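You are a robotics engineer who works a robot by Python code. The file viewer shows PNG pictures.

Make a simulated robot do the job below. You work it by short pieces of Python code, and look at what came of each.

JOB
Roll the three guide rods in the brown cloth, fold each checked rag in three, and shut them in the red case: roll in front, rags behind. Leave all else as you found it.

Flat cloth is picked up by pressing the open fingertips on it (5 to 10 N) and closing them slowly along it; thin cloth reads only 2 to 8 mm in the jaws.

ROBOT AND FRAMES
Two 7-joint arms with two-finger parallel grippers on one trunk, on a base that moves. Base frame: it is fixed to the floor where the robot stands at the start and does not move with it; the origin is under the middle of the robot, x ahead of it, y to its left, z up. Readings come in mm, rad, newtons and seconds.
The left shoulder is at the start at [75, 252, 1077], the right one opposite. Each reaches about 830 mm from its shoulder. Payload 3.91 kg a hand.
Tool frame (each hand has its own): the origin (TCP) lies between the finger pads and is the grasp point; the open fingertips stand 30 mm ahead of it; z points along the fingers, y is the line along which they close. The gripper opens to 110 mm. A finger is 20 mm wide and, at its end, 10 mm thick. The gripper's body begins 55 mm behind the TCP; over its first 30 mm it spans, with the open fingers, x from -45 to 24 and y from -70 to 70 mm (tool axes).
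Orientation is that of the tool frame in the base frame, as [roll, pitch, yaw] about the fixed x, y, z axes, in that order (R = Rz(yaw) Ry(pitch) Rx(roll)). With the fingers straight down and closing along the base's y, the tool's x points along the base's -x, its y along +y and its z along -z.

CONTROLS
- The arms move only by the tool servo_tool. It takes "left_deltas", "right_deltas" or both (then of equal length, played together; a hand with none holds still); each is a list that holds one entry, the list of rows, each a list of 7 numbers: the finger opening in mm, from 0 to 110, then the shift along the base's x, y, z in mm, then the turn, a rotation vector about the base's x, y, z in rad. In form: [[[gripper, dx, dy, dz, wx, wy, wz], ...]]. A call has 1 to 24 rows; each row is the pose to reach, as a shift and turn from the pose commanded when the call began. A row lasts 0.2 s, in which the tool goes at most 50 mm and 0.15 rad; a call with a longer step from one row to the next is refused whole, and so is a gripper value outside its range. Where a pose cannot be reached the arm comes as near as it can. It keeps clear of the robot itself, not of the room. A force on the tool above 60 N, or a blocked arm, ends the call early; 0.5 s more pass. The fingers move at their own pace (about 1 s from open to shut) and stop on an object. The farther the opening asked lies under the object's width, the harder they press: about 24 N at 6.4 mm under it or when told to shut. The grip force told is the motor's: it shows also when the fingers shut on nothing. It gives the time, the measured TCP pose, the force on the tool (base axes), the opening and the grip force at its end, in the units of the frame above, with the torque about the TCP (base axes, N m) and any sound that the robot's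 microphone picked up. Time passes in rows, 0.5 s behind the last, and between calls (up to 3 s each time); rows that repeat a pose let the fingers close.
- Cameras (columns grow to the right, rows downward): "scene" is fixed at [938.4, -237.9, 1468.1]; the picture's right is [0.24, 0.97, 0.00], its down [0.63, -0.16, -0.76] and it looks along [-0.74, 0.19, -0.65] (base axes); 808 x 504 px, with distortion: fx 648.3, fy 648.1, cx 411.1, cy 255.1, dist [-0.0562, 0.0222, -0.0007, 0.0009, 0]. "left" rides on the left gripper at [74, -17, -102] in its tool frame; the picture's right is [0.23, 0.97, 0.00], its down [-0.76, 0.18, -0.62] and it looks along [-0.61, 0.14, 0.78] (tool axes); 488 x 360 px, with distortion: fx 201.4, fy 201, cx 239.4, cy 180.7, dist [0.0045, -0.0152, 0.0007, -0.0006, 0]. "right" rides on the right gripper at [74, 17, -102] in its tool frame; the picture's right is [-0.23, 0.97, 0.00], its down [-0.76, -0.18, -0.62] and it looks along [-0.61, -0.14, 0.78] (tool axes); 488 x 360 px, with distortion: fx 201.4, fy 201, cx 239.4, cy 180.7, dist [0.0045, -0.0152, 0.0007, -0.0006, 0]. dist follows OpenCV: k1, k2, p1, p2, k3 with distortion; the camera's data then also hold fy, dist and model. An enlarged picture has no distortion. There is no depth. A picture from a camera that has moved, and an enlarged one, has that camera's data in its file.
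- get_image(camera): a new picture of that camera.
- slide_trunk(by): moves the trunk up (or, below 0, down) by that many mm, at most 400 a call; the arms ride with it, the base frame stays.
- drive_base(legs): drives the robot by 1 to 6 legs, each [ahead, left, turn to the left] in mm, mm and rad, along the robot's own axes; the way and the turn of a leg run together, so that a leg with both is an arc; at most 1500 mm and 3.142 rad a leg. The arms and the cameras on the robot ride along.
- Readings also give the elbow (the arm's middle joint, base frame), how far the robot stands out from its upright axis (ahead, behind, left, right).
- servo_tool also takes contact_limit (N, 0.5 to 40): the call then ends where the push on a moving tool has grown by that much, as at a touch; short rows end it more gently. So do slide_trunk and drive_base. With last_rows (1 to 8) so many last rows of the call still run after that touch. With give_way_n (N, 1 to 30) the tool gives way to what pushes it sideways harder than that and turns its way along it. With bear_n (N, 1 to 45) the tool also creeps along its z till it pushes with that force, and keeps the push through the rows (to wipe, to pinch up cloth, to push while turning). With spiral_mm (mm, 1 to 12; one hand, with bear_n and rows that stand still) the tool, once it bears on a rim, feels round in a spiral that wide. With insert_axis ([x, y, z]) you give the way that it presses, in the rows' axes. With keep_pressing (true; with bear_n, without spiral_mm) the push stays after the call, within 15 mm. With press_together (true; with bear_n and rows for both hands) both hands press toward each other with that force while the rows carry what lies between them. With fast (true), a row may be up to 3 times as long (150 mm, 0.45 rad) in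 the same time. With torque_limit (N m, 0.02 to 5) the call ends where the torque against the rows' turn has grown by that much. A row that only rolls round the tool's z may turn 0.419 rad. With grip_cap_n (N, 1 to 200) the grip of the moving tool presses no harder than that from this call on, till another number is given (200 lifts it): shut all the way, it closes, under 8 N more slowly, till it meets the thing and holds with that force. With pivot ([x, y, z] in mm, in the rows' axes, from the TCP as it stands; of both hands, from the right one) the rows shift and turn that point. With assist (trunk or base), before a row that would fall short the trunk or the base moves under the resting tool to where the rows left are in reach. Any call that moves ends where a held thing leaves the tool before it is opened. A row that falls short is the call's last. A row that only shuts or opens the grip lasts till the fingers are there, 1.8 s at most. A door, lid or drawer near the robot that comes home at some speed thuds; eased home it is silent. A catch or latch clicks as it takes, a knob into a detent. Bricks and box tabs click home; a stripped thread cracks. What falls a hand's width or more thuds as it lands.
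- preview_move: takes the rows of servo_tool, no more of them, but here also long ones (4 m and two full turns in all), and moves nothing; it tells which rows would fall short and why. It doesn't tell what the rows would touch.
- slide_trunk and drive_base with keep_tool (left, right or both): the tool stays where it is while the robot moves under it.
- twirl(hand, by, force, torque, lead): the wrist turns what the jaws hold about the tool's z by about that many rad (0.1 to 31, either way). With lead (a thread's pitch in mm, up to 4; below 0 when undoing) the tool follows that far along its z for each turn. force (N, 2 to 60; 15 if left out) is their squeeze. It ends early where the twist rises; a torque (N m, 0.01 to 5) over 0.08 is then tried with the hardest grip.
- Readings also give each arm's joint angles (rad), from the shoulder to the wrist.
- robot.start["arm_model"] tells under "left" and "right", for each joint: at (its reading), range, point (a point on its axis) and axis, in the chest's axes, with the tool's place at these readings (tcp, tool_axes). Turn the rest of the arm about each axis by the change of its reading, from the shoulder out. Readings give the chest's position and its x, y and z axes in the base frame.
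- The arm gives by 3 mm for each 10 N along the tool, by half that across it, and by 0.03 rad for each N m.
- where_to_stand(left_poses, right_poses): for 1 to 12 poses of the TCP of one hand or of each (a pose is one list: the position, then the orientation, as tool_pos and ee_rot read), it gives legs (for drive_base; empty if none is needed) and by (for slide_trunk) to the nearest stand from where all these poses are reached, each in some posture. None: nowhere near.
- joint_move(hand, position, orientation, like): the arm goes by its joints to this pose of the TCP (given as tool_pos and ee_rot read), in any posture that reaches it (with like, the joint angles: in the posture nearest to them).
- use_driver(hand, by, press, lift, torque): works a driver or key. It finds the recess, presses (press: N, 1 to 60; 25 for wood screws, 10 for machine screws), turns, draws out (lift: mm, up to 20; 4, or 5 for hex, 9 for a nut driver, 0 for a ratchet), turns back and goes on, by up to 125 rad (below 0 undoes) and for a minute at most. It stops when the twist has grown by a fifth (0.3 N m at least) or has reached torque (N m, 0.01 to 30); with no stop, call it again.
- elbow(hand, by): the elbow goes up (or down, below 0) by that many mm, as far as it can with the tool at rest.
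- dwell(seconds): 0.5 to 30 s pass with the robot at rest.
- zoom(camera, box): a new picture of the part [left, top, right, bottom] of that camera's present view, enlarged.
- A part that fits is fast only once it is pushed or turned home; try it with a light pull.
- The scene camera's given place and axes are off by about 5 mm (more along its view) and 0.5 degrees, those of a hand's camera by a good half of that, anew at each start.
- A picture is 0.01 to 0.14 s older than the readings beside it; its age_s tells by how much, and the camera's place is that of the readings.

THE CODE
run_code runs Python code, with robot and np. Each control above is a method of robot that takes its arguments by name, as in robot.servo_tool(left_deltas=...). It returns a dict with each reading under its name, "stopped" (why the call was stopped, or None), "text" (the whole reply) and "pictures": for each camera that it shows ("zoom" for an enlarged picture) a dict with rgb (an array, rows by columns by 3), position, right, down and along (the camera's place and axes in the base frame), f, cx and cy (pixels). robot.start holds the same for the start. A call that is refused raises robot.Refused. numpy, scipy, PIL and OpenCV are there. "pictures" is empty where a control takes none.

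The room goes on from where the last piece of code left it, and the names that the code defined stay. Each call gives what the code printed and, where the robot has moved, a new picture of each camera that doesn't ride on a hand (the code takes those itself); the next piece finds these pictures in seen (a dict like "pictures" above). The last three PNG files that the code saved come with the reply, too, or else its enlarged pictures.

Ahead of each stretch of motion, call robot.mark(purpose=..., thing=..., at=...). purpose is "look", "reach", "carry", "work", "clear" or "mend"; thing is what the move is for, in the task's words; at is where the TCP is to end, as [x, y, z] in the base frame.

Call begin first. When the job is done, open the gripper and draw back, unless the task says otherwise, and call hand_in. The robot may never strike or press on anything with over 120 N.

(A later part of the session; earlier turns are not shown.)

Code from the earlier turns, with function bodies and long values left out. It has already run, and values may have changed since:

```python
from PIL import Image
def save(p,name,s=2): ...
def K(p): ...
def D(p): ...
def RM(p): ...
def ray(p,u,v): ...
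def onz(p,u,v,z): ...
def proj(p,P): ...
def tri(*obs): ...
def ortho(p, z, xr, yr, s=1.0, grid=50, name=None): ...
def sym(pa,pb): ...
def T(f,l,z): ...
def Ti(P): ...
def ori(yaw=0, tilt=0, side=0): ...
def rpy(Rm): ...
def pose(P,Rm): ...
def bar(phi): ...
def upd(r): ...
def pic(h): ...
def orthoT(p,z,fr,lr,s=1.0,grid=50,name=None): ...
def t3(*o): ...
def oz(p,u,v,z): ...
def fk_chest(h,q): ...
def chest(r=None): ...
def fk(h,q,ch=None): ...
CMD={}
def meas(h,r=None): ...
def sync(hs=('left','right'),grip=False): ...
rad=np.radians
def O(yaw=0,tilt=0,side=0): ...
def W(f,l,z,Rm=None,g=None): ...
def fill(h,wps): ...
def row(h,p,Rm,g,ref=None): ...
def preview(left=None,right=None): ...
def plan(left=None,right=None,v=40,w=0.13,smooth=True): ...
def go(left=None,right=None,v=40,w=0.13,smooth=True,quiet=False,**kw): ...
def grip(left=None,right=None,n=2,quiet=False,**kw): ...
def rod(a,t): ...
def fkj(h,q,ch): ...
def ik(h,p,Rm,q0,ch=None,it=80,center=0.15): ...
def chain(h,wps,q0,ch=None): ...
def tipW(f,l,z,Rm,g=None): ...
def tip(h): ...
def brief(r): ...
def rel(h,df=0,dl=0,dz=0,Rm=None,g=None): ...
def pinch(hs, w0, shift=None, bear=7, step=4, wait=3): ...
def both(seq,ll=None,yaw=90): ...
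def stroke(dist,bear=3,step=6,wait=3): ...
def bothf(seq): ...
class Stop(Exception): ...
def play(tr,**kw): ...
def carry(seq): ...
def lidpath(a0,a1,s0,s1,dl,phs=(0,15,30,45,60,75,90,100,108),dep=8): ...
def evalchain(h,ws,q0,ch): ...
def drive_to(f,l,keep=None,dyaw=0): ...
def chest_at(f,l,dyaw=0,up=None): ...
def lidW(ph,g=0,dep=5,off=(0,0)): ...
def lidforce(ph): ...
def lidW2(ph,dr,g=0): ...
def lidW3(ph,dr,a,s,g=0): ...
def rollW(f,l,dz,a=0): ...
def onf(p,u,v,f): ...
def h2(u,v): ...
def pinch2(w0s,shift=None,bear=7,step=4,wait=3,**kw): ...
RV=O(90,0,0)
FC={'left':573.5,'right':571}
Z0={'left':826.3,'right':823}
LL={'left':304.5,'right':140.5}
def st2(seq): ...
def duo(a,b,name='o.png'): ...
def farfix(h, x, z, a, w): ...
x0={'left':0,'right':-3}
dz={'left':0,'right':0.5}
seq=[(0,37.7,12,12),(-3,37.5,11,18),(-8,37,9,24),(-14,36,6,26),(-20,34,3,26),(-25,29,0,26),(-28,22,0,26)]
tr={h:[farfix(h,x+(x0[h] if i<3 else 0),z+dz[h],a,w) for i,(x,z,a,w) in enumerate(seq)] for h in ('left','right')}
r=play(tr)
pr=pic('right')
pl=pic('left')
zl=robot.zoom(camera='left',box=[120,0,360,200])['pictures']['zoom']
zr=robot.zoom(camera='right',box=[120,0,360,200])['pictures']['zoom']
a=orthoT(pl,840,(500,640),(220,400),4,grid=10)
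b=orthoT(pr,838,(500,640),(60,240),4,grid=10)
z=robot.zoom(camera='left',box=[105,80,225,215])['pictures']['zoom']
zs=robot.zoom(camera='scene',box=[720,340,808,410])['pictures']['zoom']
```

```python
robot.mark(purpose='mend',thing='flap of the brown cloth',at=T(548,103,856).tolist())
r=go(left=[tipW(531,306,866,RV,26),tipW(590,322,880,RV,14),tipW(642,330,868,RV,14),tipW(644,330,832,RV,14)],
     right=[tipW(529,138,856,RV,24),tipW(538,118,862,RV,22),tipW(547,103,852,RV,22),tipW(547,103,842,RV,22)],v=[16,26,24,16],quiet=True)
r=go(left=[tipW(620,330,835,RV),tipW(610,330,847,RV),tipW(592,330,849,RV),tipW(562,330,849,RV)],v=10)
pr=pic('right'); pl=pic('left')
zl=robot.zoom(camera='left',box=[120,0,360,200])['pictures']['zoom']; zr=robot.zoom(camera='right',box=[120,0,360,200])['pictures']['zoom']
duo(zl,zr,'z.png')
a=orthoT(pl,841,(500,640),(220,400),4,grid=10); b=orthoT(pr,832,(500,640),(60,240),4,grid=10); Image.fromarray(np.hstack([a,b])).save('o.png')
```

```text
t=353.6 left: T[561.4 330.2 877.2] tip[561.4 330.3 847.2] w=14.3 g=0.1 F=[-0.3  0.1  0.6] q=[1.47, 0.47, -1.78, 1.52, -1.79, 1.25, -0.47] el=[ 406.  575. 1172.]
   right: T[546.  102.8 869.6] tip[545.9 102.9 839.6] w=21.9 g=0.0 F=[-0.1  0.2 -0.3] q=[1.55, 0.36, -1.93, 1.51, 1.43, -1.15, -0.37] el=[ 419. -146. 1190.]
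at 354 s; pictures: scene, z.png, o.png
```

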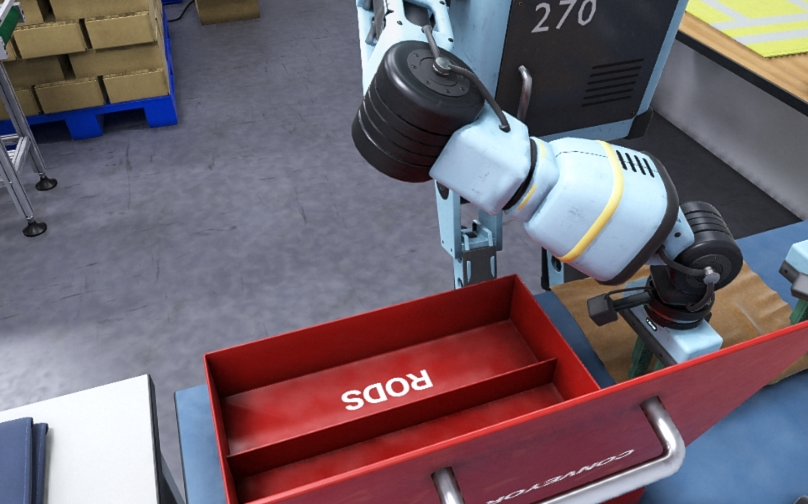

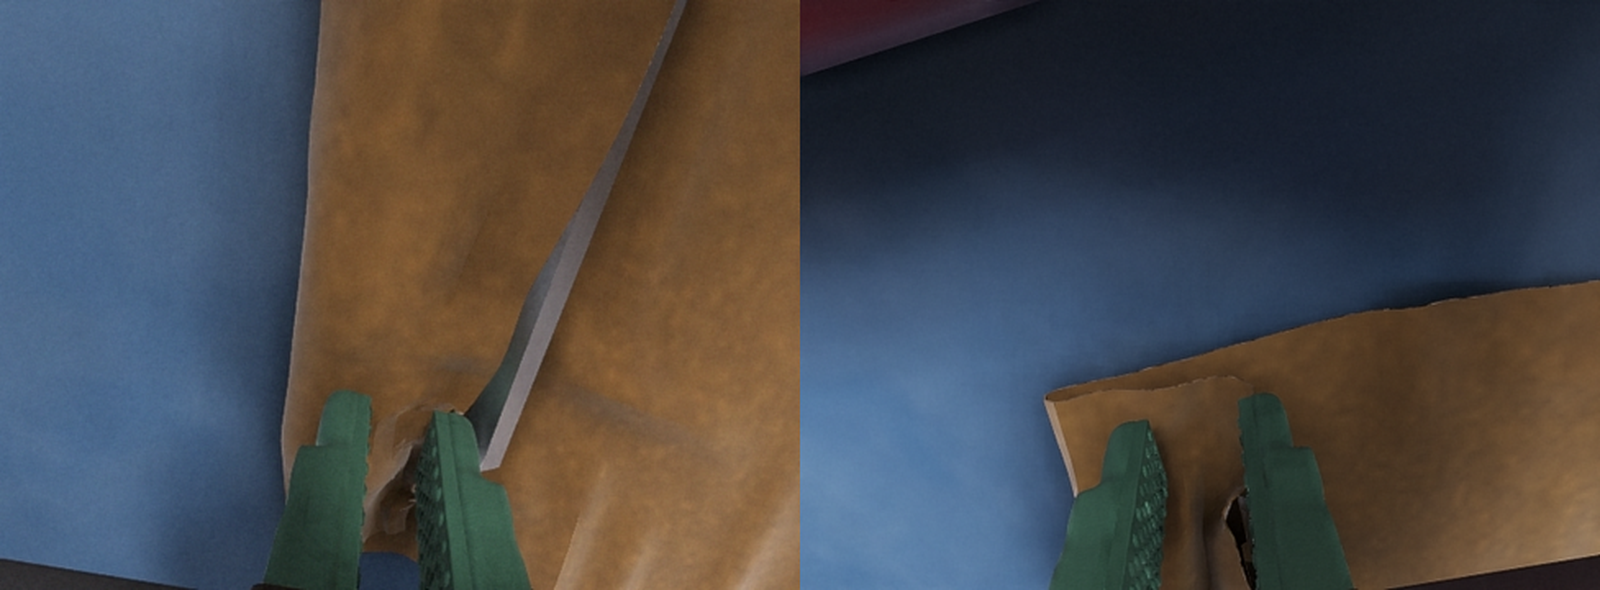

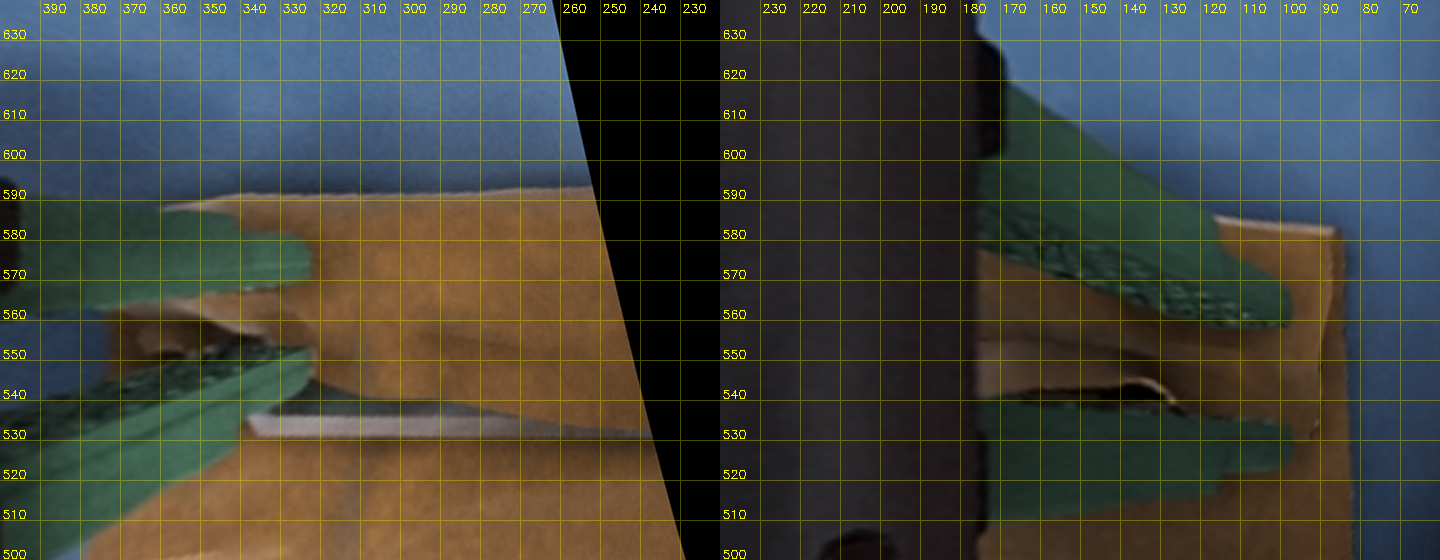

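```python
robot.mark(purpose='work',thing='rods in the brown cloth',at=T(552,175,872).tolist())
RL=O(90,0,-8); RR=O(90,0,8)
r=go(left=[tipW(568,322,858,O(90,0,-3),4),tipW(576,305,856,RL,4),tipW(579,300,847,RL,4)],right=[tipW(552,112,858,O(90,0,3),4),tipW(572,165,856,RR,4),tipW(576.5,175,845,RR,4)],v=[14,20,10],quiet=True)
def stroke(dfs,bear,hs=('left','right'),wait=2,dz=0):
    tr={h:[(CMD[h][0]+T(d,0,0),CMD[h][1],CMD[h][2]) for d in [0]*wait+list(dfs)] for h in hs}
    r=play(tr,bear_n=bear); brief(r); return r
r=stroke(np.linspace(0,-26,6)[1:],3.5,wait=3)
pr=pic('right'); pl=pic('left')
def maps(fr=(500,640),zl=841,zr=838,lL=(220,400),lR=(60,240),s=4,name='o.png'):
    a=orthoT(pl,zl,fr,lL,s,grid=10); b=orthoT(pr,zr,fr,lR,s,grid=10); Image.fromarray(np.hstack([a,b])).save(name)
maps()
zl=robot.zoom(camera='left',box=[120,0,360,200])['pictures']['zoom']; zr=robot.zoom(camera='right',box=[120,0,360,200])['pictures']['zoom']
duo(zl,zr,'z.png')
```

```text
t=357.5 left: T[552.  304.2 873.9] tip[551.9 300.  844.2] w=4.3 g=0.0 F=[-0.3  0.1  3.6] q=[1.42, 0.49, -1.73, 1.54, -1.77, 1.15, -0.48] el=[ 401.  580. 1160.]
   right: T[549.7 172.  869.3] tip[549.6 176.1 839.6] w=3.8 g=0.2 F=[-0.1  0.2  2.5] q=[1.5, 0.26, -1.86, 1.41, 1.46, -1.07, -0.38] el=[ 424. -110. 1174.]
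at 358 s; pictures: scene, o.png, z.png
```

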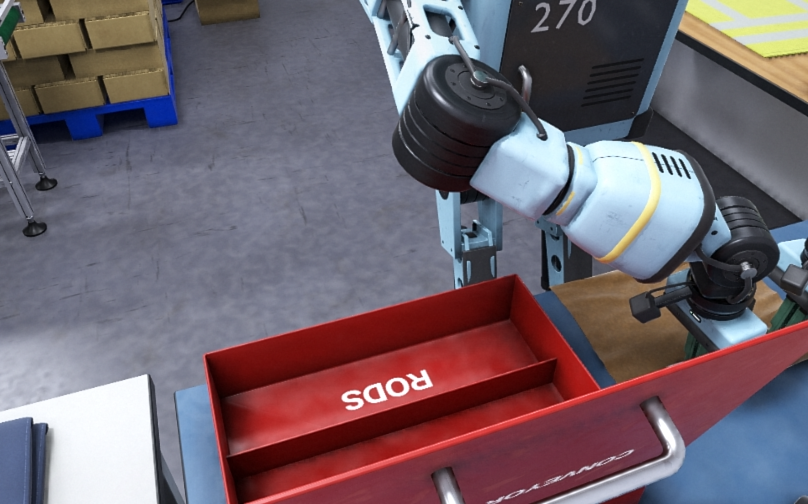

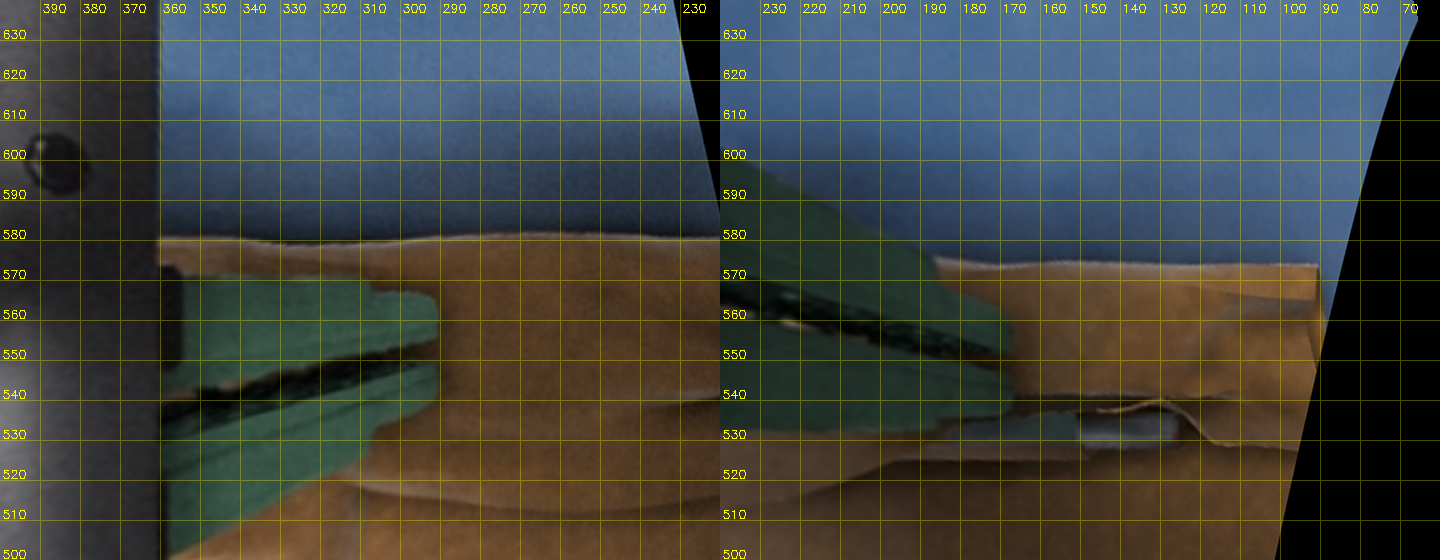

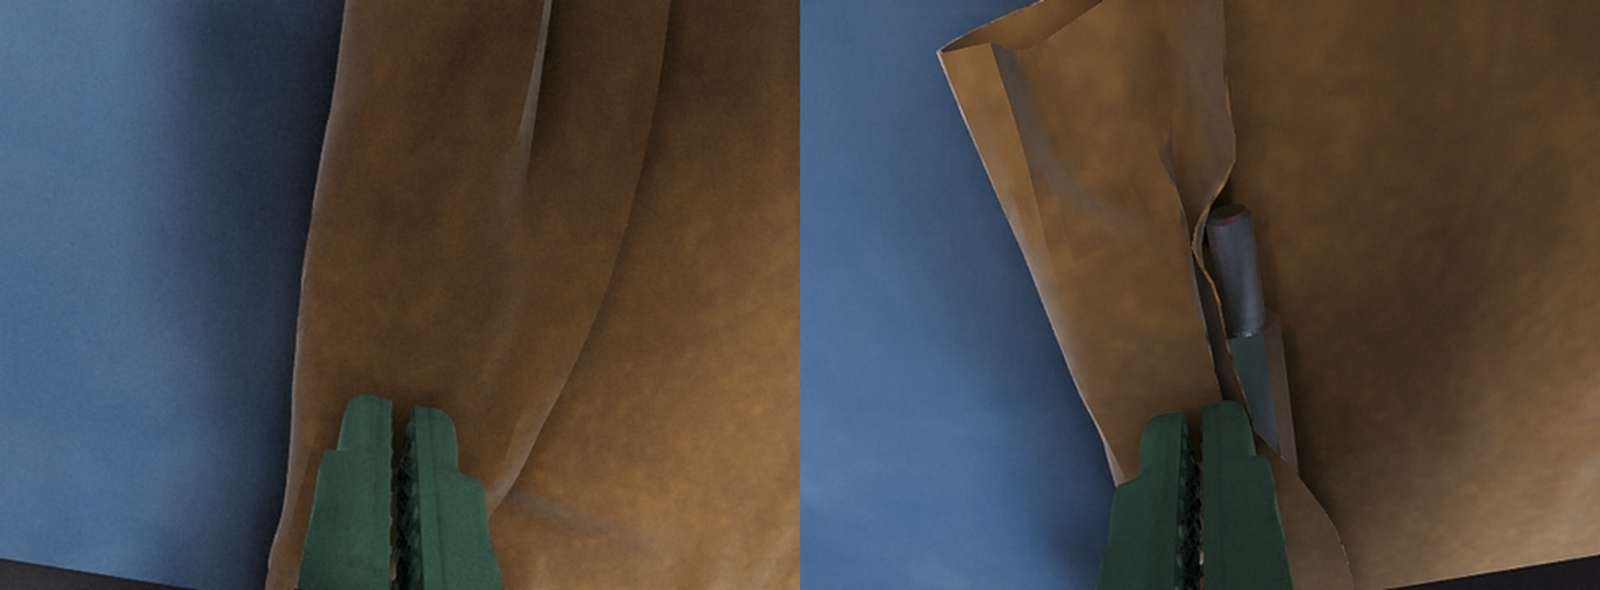

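```python
robot.mark(purpose='mend',thing='flap corner of the brown cloth',at=T(541,100,853).tolist())
r=go(right=[tipW(549.6,172,860,RR,20),tipW(545,120,864,O(90,0,3),20),tipW(542,101,846,RV,20),tipW(542,101,826,RV,20)],v=[14,24,16,9],quiet=True)
pr=pic('right'); b=orthoT(pr,824,(500,600),(60,160),6,grid=10,name='o.png'); brief(r)
```

```text
t=359.8 left: T[552.1 304.2 873.9] tip[552.  300.1 844.2] w=4.3 g=0.0 F=[-0.7  0.2  3.4] q=[1.42, 0.49, -1.73, 1.55, -1.77, 1.15, -0.48] el=[ 401.  581. 1160.]
   right: T[541.8 100.  854.7] tip[541.8 100.  824.7] w=19.7 g=0.0 F=[ 0.2  0.1 -0.3] q=[1.52, 0.37, -1.93, 1.51, 1.39, -1.13, -0.36] el=[ 417. -148. 1180.]
at 360 s; pictures: scene, o.png
```

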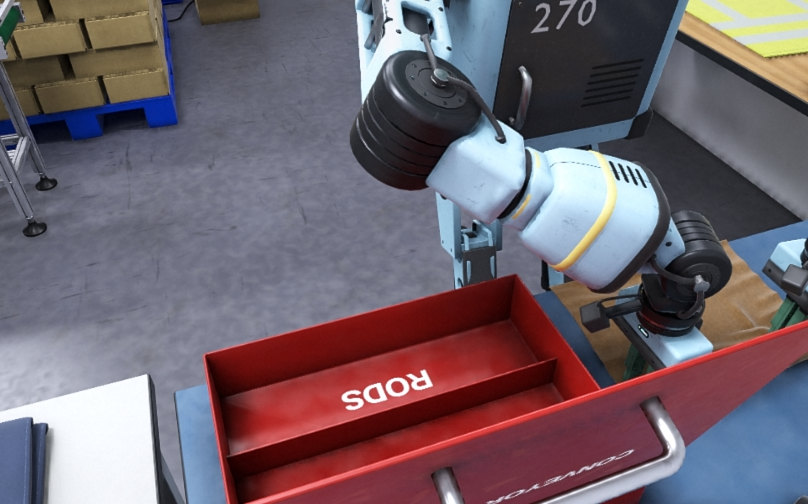

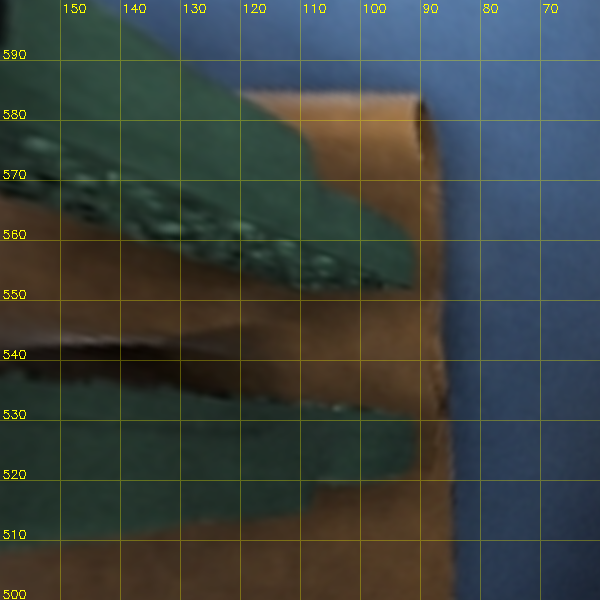

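```python
CMD['right']=tipW(543.5,100,824.5,RV,20)
r=pinch2({'right':20},{'right':(-0.3,0,0)},bear=5)
if r['right_width']>0.7:
    r=go(right=[tipW(538,100,836,RV,0),tipW(528,100,846,O(90,6,0),0)],v=7)
pr=pic('right'); pl=pic('left')
zl=robot.zoom(camera='left',box=[120,0,360,200])['pictures']['zoom']; zr=robot.zoom(camera='right',box=[150,60,330,220])['pictures']['zoom']
duo(zl,zr,'z.png')
zs=robot.zoom(camera='scene',box=[590,320,690,390])['pictures']['zoom']; save(zs,'z1.png',1)
```

```text
t=361.6 left: T[551.9 304.3 873.9] tip[551.8 300.1 844.2] w=4.3 g=0.0 F=[-0.7  0.2  3.3] q=[1.42, 0.49, -1.73, 1.55, -1.77, 1.15, -0.48] el=[ 401.  581. 1160.]
   right: T[537.2 100.7 853. ] tip[537.4 100.8 823. ] w=1.6 g=24.1 F=[1.2 0.7 6.2] q=[1.52, 0.38, -1.94, 1.53, 1.37, -1.12, -0.34] el=[ 416. -150. 1179.]
t=363.2 left: T[552.1 304.2 873.9] tip[552.  300.1 844.2] w=4.3 g=0.1 F=[-0.8  0.1  3.5] q=[1.42, 0.49, -1.73, 1.55, -1.77, 1.15, -0.48] el=[ 401.  581. 1160.]
   right: T[523.5  99.9 873.8] tip[526.5 100.  843.9] w=1.6 g=24.5 F=[ 0.2  0.6 -0.5] q=[1.56, 0.42, -1.95, 1.7, 1.25, -1.13, -0.18] el=[ 414. -166. 1193.]
at 363 s; pictures: scene, z.png, z1.png
```

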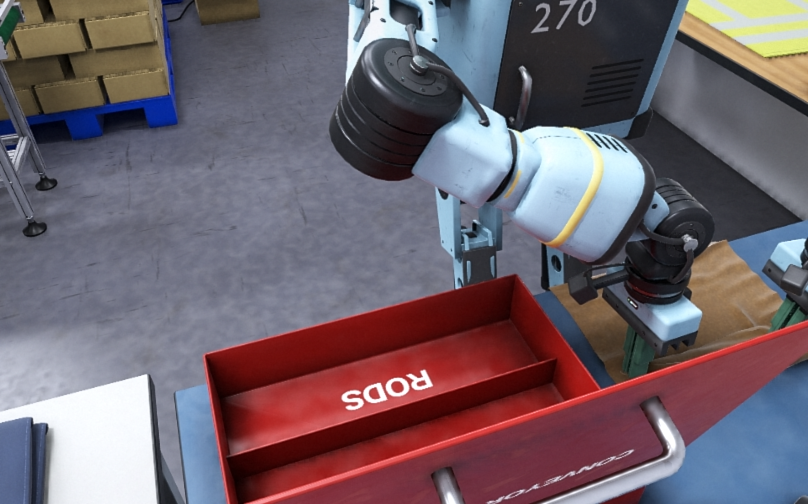

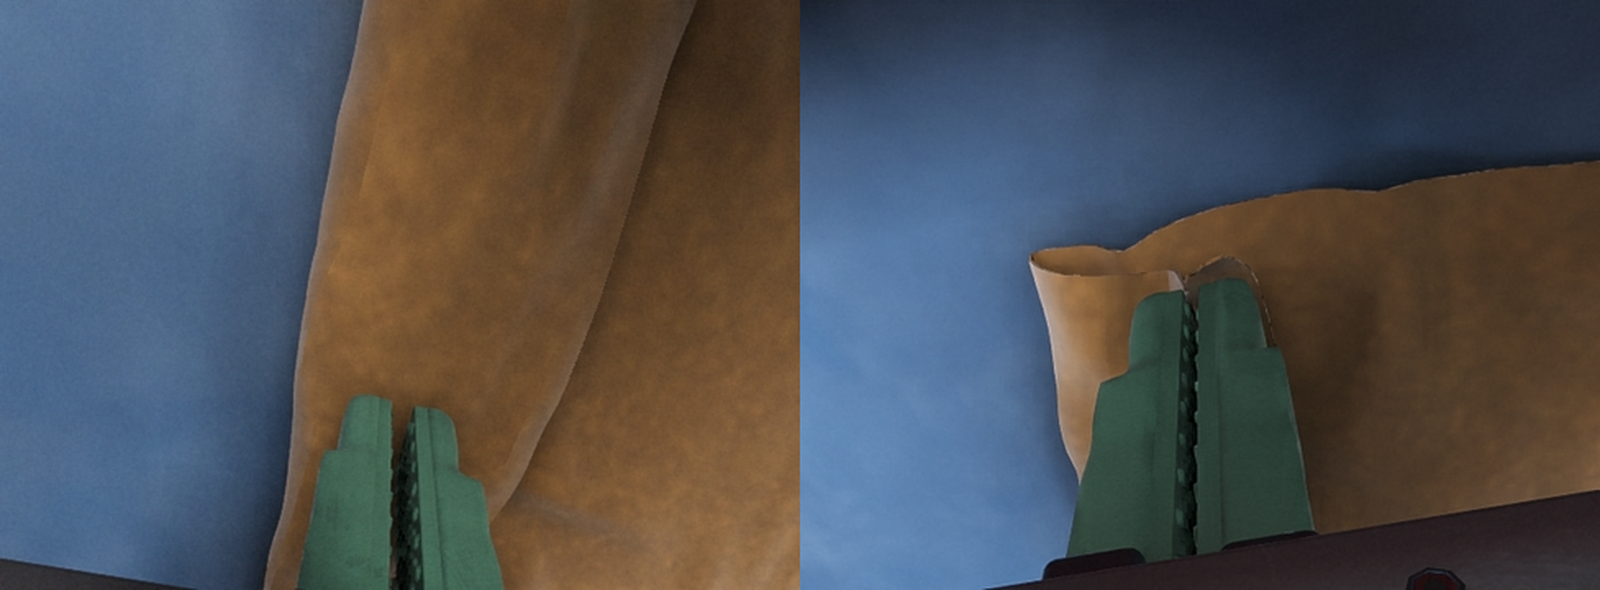

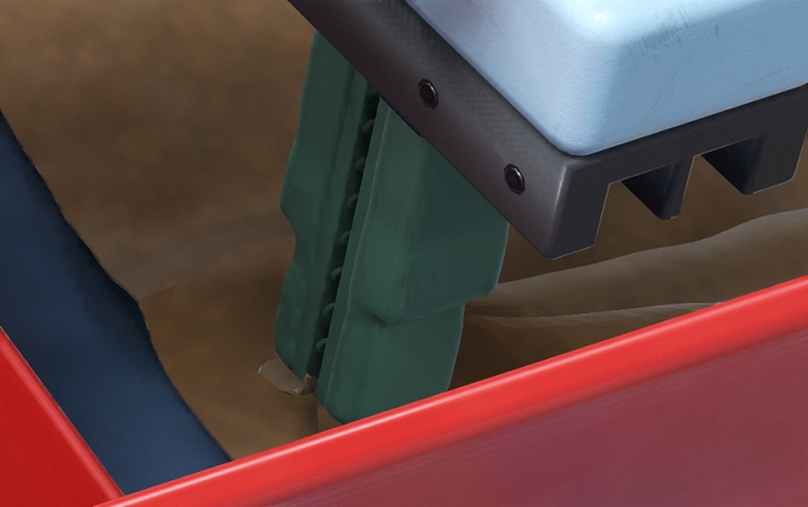

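```python
robot.mark(purpose='reach',thing='near edge of the brown cloth',at=T(360,150,880).tolist())
r=go(left=[tipW(552,300,848,RL,10),tipW(552,301,856,RL,14),tipW(545,305,880,O(90,0,-5),24),tipW(500,318,895,O(90,0,-2),24)],
     right=[tipW(522,100,842,O(90,6,0),20),tipW(519,100,846,O(90,5,0),22),tipW(512,110,878,O(90,2,0),24),tipW(480,135,892,RV,24)],v=[3,5,18,26],quiet=True)
pr=pic('right'); pl=pic('left'); maps(fr=(480,610),lL=(220,410),lR=(60,230))
zs=robot.zoom(camera='scene',box=[590,290,808,400])['pictures']['zoom']; save(zs,'z1.png',1)
r=go(left=[tipW(400,330,880,RV,24),tipW(361,332,850,RV,24)],right=[tipW(398,148,877,RV,24),tipW(359,150,847,RV,24)],v=[32,22])
pr=pic('right'); pl=pic('left'); maps(fr=(310,420),zl=826,zr=823,lL=(240,420),lR=(70,230),name='o2.png')
```

```text
t=367.0 left: T[360.7 332.1 879.1] tip[360.6 331.9 849.1] w=24.3 g=0.1 F=[-0.8 -0.2  0.5] q=[1.39, 0.65, -1.9, 2.23, -2.12, 1.34, 0.13] el=[ 372.  629. 1154.]
   right: T[357.9 149.6 874.6] tip[357.7 149.7 844.6] w=23.5 g=0.1 F=[ 0.1  0.1 -0.2] q=[1.5, 0.32, -2.0, 2.08, 1.13, -1.25, 0.3] el=[ 418. -134. 1172.]
at 367 s; pictures: scene, o.png, z1.png, o2.png
```

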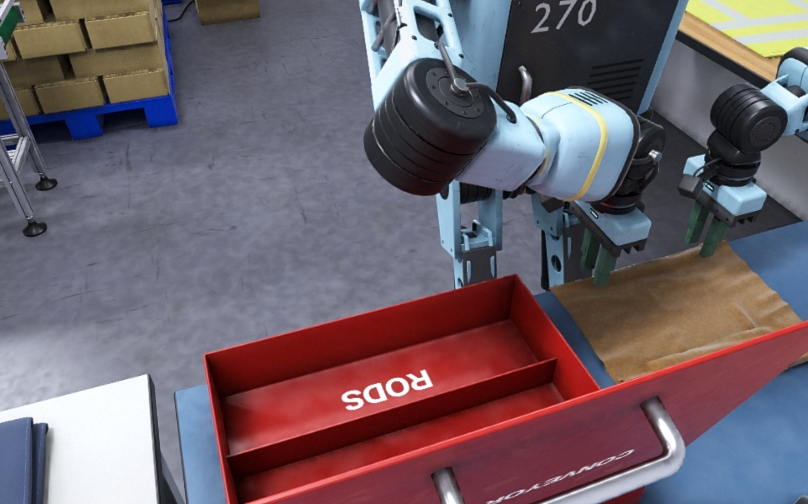

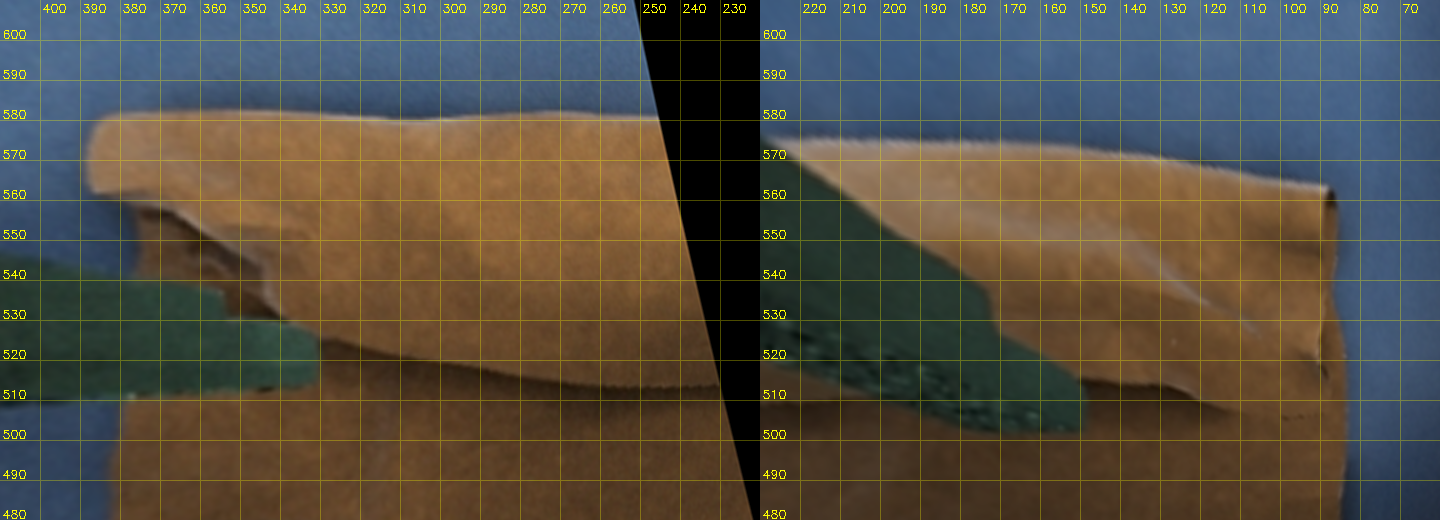

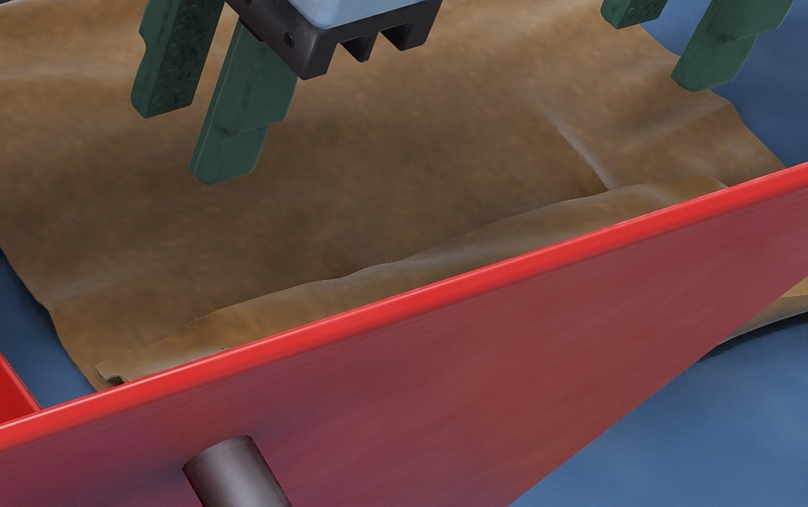

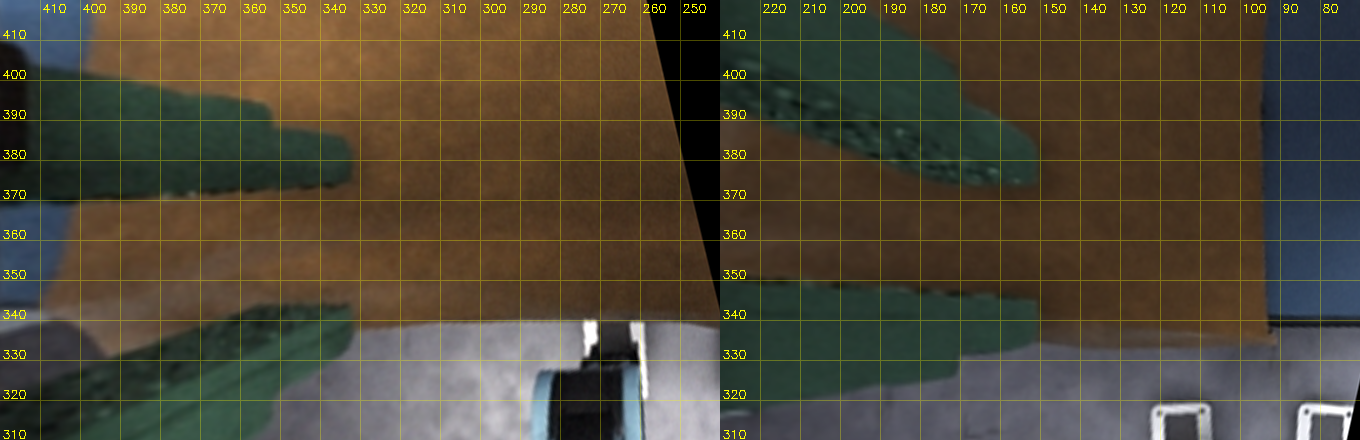

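```python
r=go(left=[tipW(361,332,838,RV,24),tipW(361,332,829,RV,24)],right=[tipW(359,150,835,RV,24),tipW(359,150,826,RV,24)],v=[12,8],quiet=True)
r=pinch2({'left':24,'right':24},{'left':(0.45,0,0),'right':(0.45,0,0)})
assert r['left_width']>0.7 and r['right_width']>0.7
robot.mark(purpose='work',thing='brown cloth over the rods',at=T(650,150,875).tolist())
LL={'left':331,'right':151}; ZT={'left':826.3,'right':824.0}
for h in CMD: CMD[h]=(CMD[h][0],CMD[h][1],0)
r=go(**both([(380,25,0,0),(425,55,-4,0),(500,65,-6,0),(580,62,-4,0),(630,45,0,0)]),v=[14,20,24,24,18])
pr=pic('right'); pl=pic('left'); maps(fr=(490,680),lL=(240,420),lR=(60,240))
zs=robot.zoom(camera='scene',box=[590,290,808,400])['pictures']['zoom']; save(zs,'z1.png',1)
```

```text
t=370.0 left: T[369.8 331.6 855.3] tip[369.8 331.6 825.3] w=6.5 g=3.4 F=[-2.1  0.   6.3] q=[1.35, 0.63, -1.91, 2.15, -2.15, 1.3, 0.09] el=[ 371.  624. 1143.]
   right: T[366.7 150.3 851.3] tip[366.6 150.4 821.3] w=1.6 g=23.9 F=[-1.2  0.2  5.5] q=[1.46, 0.32, -2.02, 2.01, 1.1, -1.22, 0.26] el=[ 416. -131. 1158.]
STOPPED stopped in row 3 (left hand): the held thing left the tool; the commanded pose is now the measured one
t=371.1 left: T[388.3 332.  885.1] tip[387.9 331.9 855.1] w=0.0 g=18.4 F=[-0.7  0.2  0.7] q=[1.42, 0.65, -1.86, 2.16, -2.04, 1.33, 0.03] el=[ 376.  629. 1162.]
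   right: T[386.1 150.5 882.6] tip[385.5 150.2 852.6] w=1.6 g=24.2 F=[-0.3  0.4 -0.4] q=[1.52, 0.33, -1.96, 2.01, 1.21, -1.26, 0.2] el=[ 420. -136. 1180.]
Traceback (most recent call last):
  File "code131", line 7, in <module>
    r=go(**both([(380,25,0,0),(425,55,-4,0),(500,65,-6,0),(580,62,-4,0),(630,45,0,0)]),v=[14,20,24,24,18])
  File "code10", line 61, in go
    r=play(plan(left,right,v,w,smooth),**kw)
  File "code34", line 8, in play
    brief(r); raise Stop(r['stopped'])
              ^^^^^^^^^^^^^^^^^^^^^^^^
Stop: stopped in row 3 (left hand): the held thing left the tool; the commanded pose is now the measured one
at 371 s; pictures: scene
```

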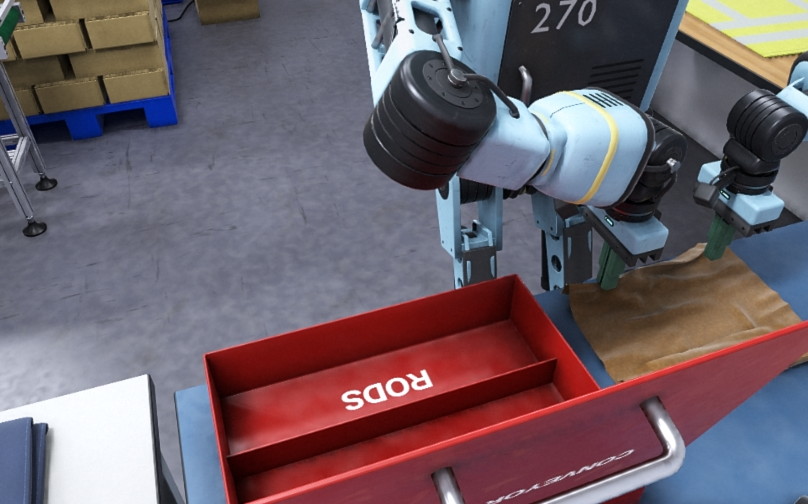

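```python
pr=pic('right'); pl=pic('left'); maps(fr=(310,440),zl=828,zr=840,lL=(240,420),lR=(70,230))
save(pl,'l.png',2)
zs=robot.zoom(camera='scene',box=[560,215,760,330])['pictures']['zoom']; save(zs,'z1.png',2)
```

```text
at 371 s; pictures: o.png, l.png, z1.png
```

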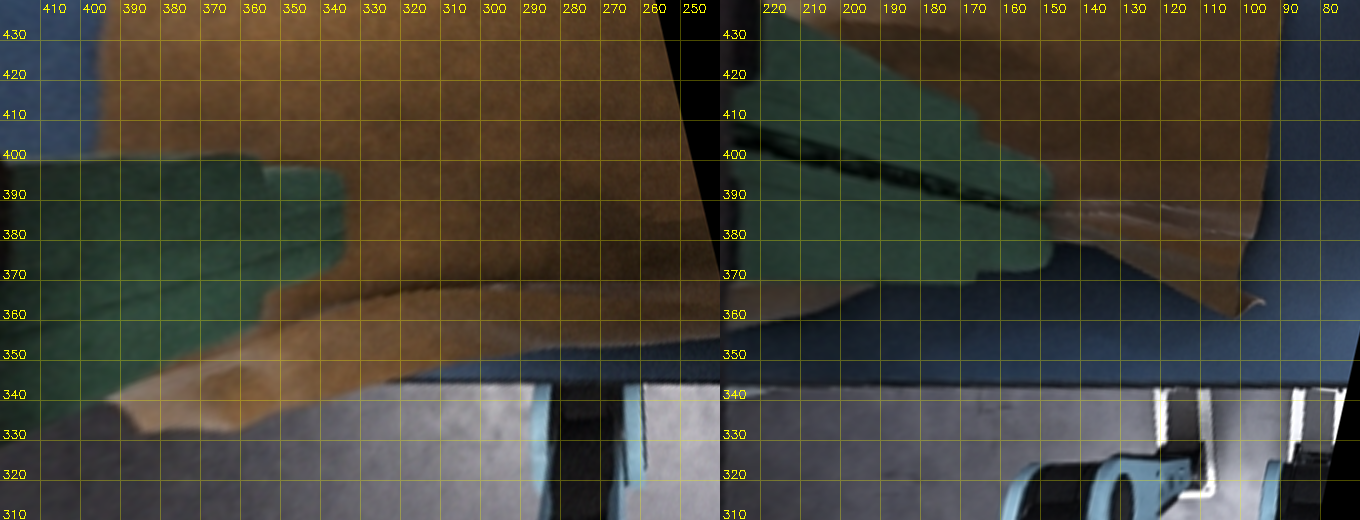

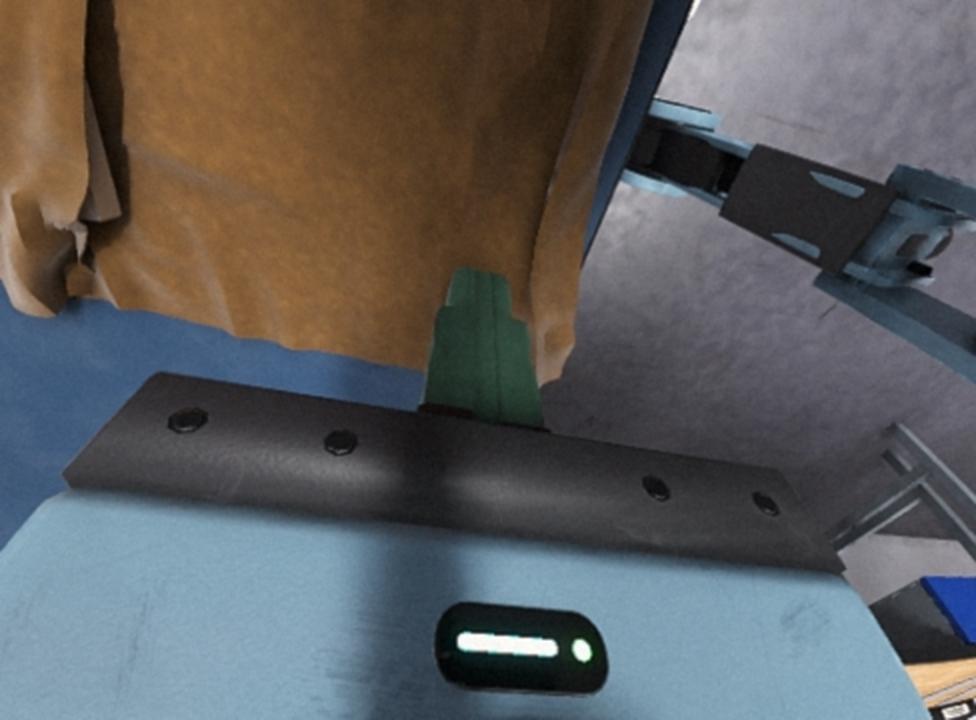

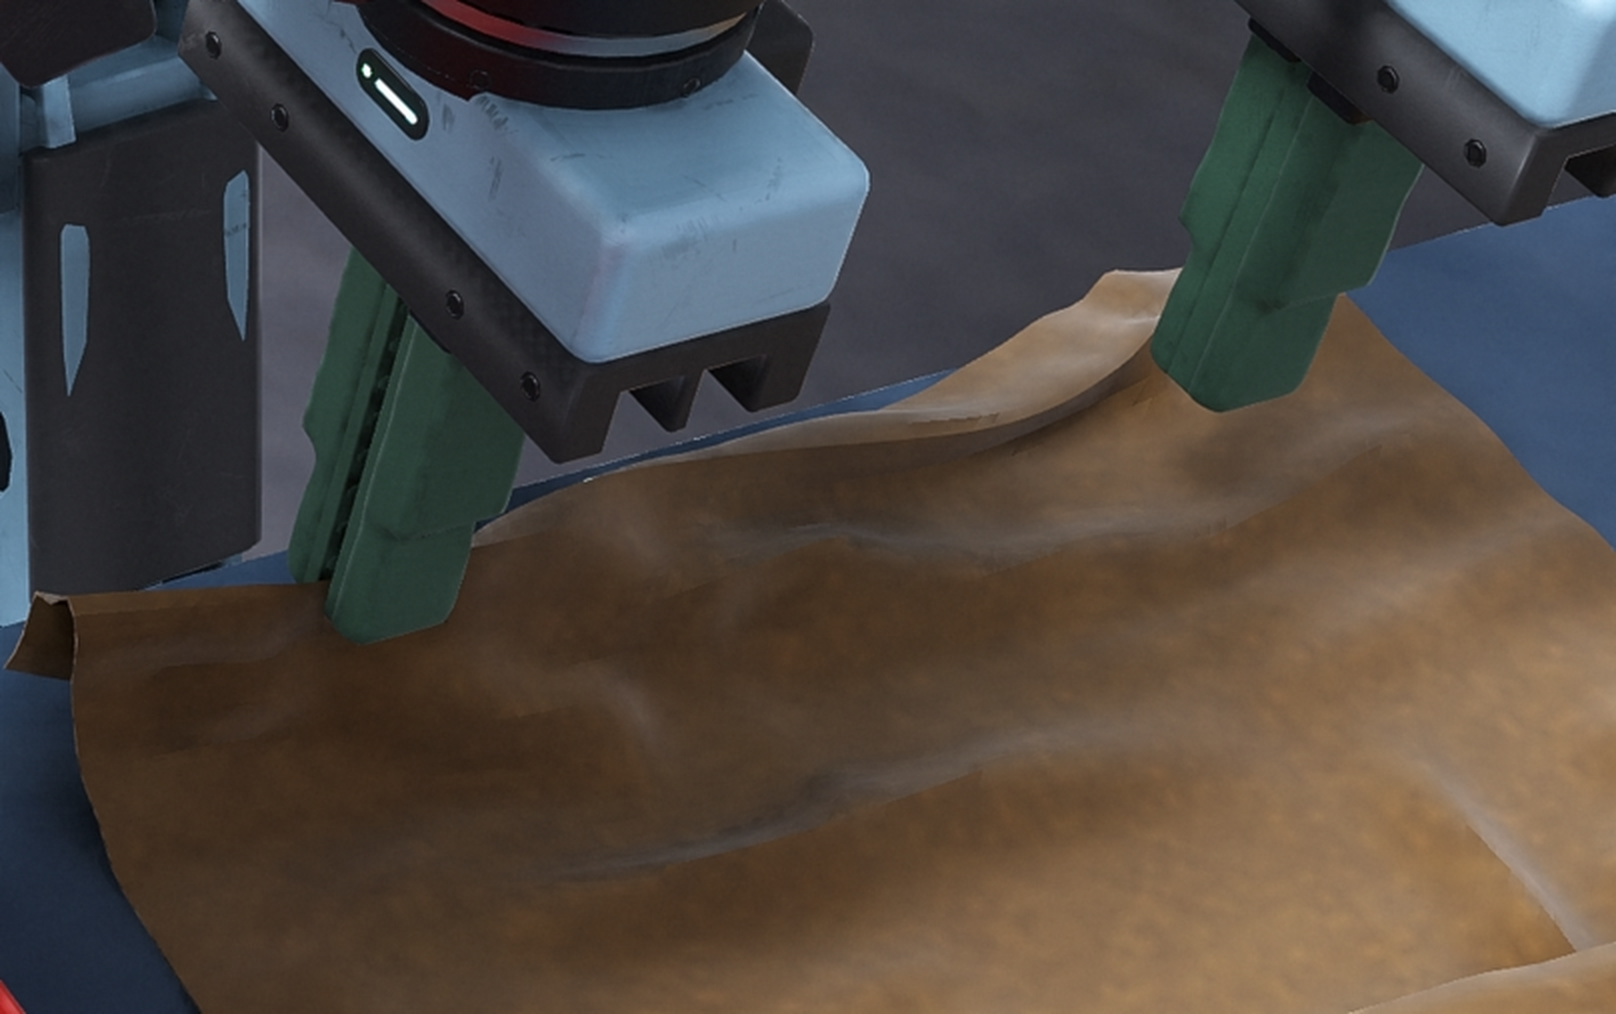

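```python
robot.mark(purpose='mend',thing='near edge of the brown cloth',at=T(365,318,856).tolist())
CMD['right']=(CMD['right'][0],CMD['right'][1],0)
r=go(left=[tipW(372,322,856,RV,28),tipW(366,318,845,RV,28),tipW(366,318,828.5,RV,28)],v=[8,6,8],quiet=True)
r=pinch2({'left':28},{'left':(0.3,0,0)})
```

```text
t=375.4 left: T[373.1 317.2 855.1] tip[373.1 317.1 825.1] w=1.9 g=24.3 F=[-1.6 -0.5  5.8] q=[1.34, 0.6, -1.89, 2.13, -2.14, 1.31, 0.09] el=[ 376.  613. 1137.]
   right: T[385.8 150.6 882.4] tip[385.3 150.4 852.4] w=1.6 g=24.2 F=[-0.3  0.9 -0.5] q=[1.52, 0.33, -1.96, 2.01, 1.21, -1.25, 0.2] el=[ 420. -136. 1180.]
at 375 s; pictures: scene
```

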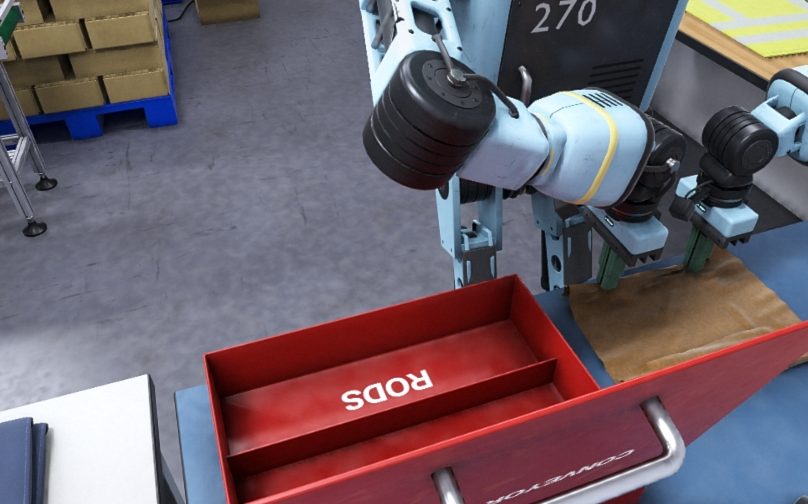

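```python
robot.mark(purpose='work',thing='brown cloth over the rods',at=T(630,150,900).tolist())
LL={'left':317,'right':151}; FO={'left':0,'right':0}
for h in CMD: CMD[h]=(CMD[h][0],CMD[h][1],0)
r=go(**both([(390,32,0,0),(425,55,-4,0),(500,65,-6,0),(580,62,-4,0),(630,45,0,0)]),v=[14,20,24,24,18])
pr=pic('right'); pl=pic('left'); maps(fr=(490,680),lL=(230,410),lR=(60,240))
zs=robot.zoom(camera='scene',box=[590,290,808,400])['pictures']['zoom']; save(zs,'z1.png',1)
```

```text
t=378.9 left: T[631.2 318.1 898.9] tip[631.1 318.2 868.9] w=1.9 g=24.1 F=[-0.7  0.1  0.7] q=[1.48, 0.33, -1.68, 1.18, -1.72, 1.32, -0.68] el=[ 423.  528. 1172.]
   right: T[630.1 151.3 899.4] tip[630.  151.3 869.4] w=1.6 g=23.8 F=[-0.1 -0.1 -0.3] q=[1.53, 0.12, -1.8, 1.03, 1.54, -1.26, -0.64] el=[ 432.  -65. 1185.]
at 379 s; pictures: scene, o.png, z1.png
```

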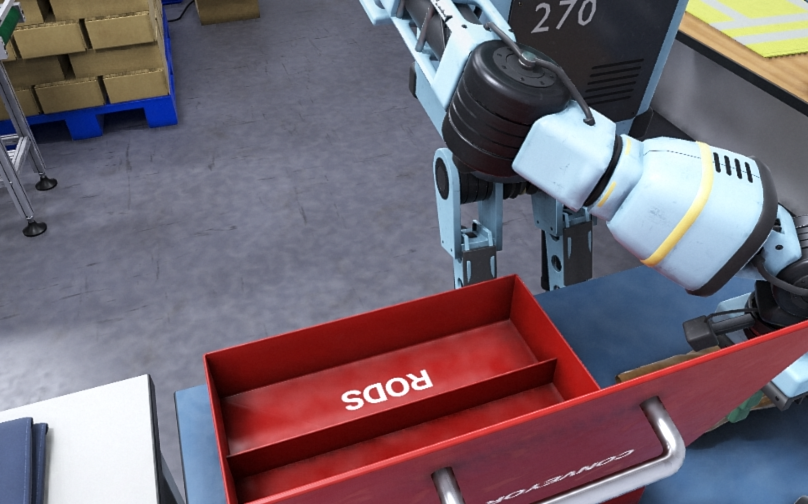

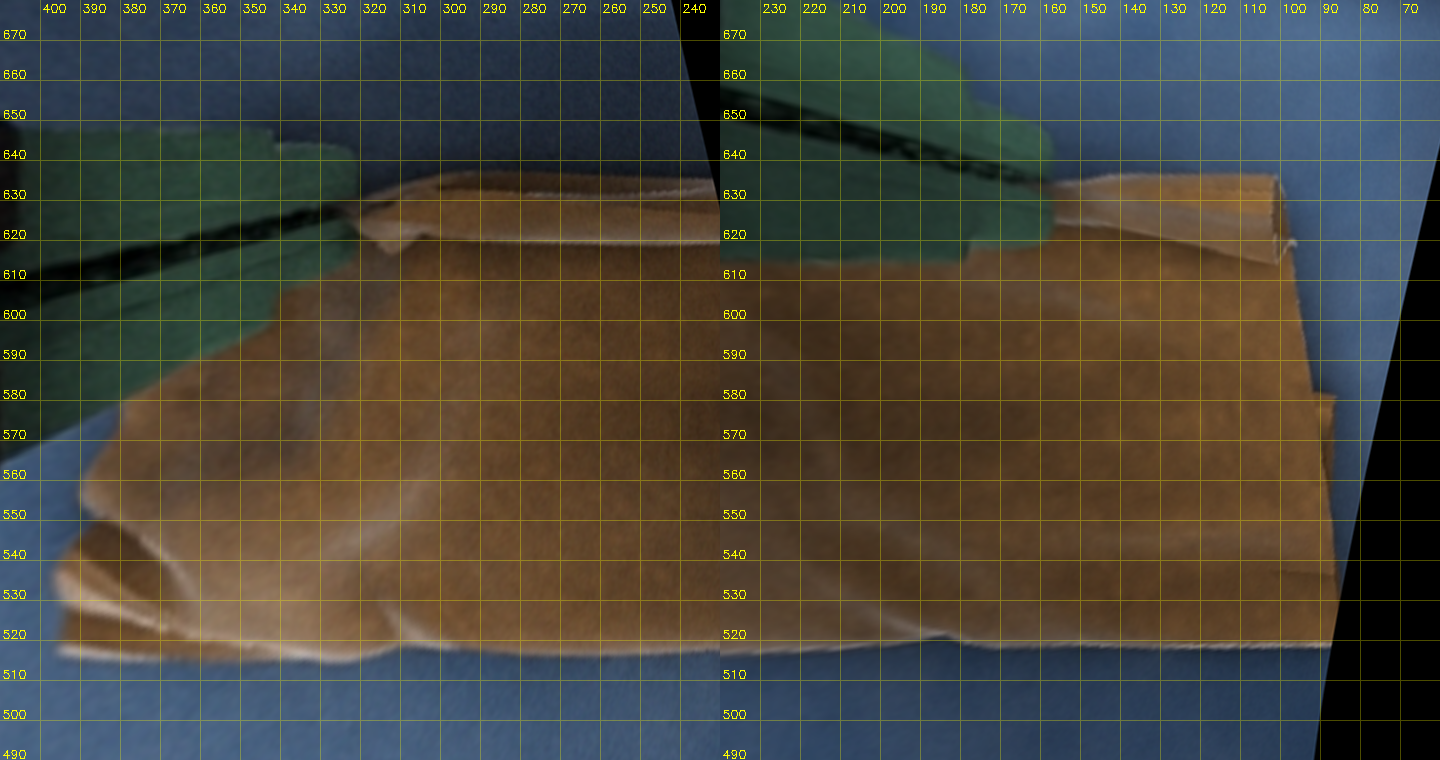

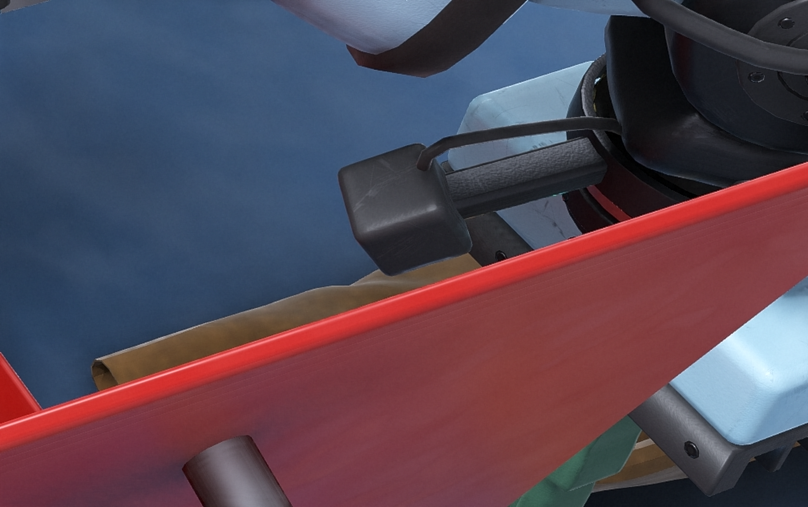

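```python
r=go(**bothf([(643,645,30,1,0),(651,654,12,2,0)]),v=9)
pr=pic('right'); pl=pic('left'); maps(fr=(490,690),zl=837,zr=834,lL=(230,410),lR=(60,240))
```

```text
t=380.4 left: T[650.6 317.9 866.4] tip[651.6 317.9 836.4] w=1.9 g=24.0 F=[-1.   0.1  0.8] q=[1.42, 0.26, -1.69, 1.02, -1.75, 1.24, -0.76] el=[ 421.  507. 1155.]
   right: T[652.7 150.6 866.1] tip[653.9 150.7 836.1] w=1.6 g=24.5 F=[ 0.   0.3 -0.3] q=[1.46, 0.04, -1.8, 0.83, 1.51, -1.19, -0.74] el=[ 426.  -40. 1162.]
at 380 s; pictures: scene, o.png
```

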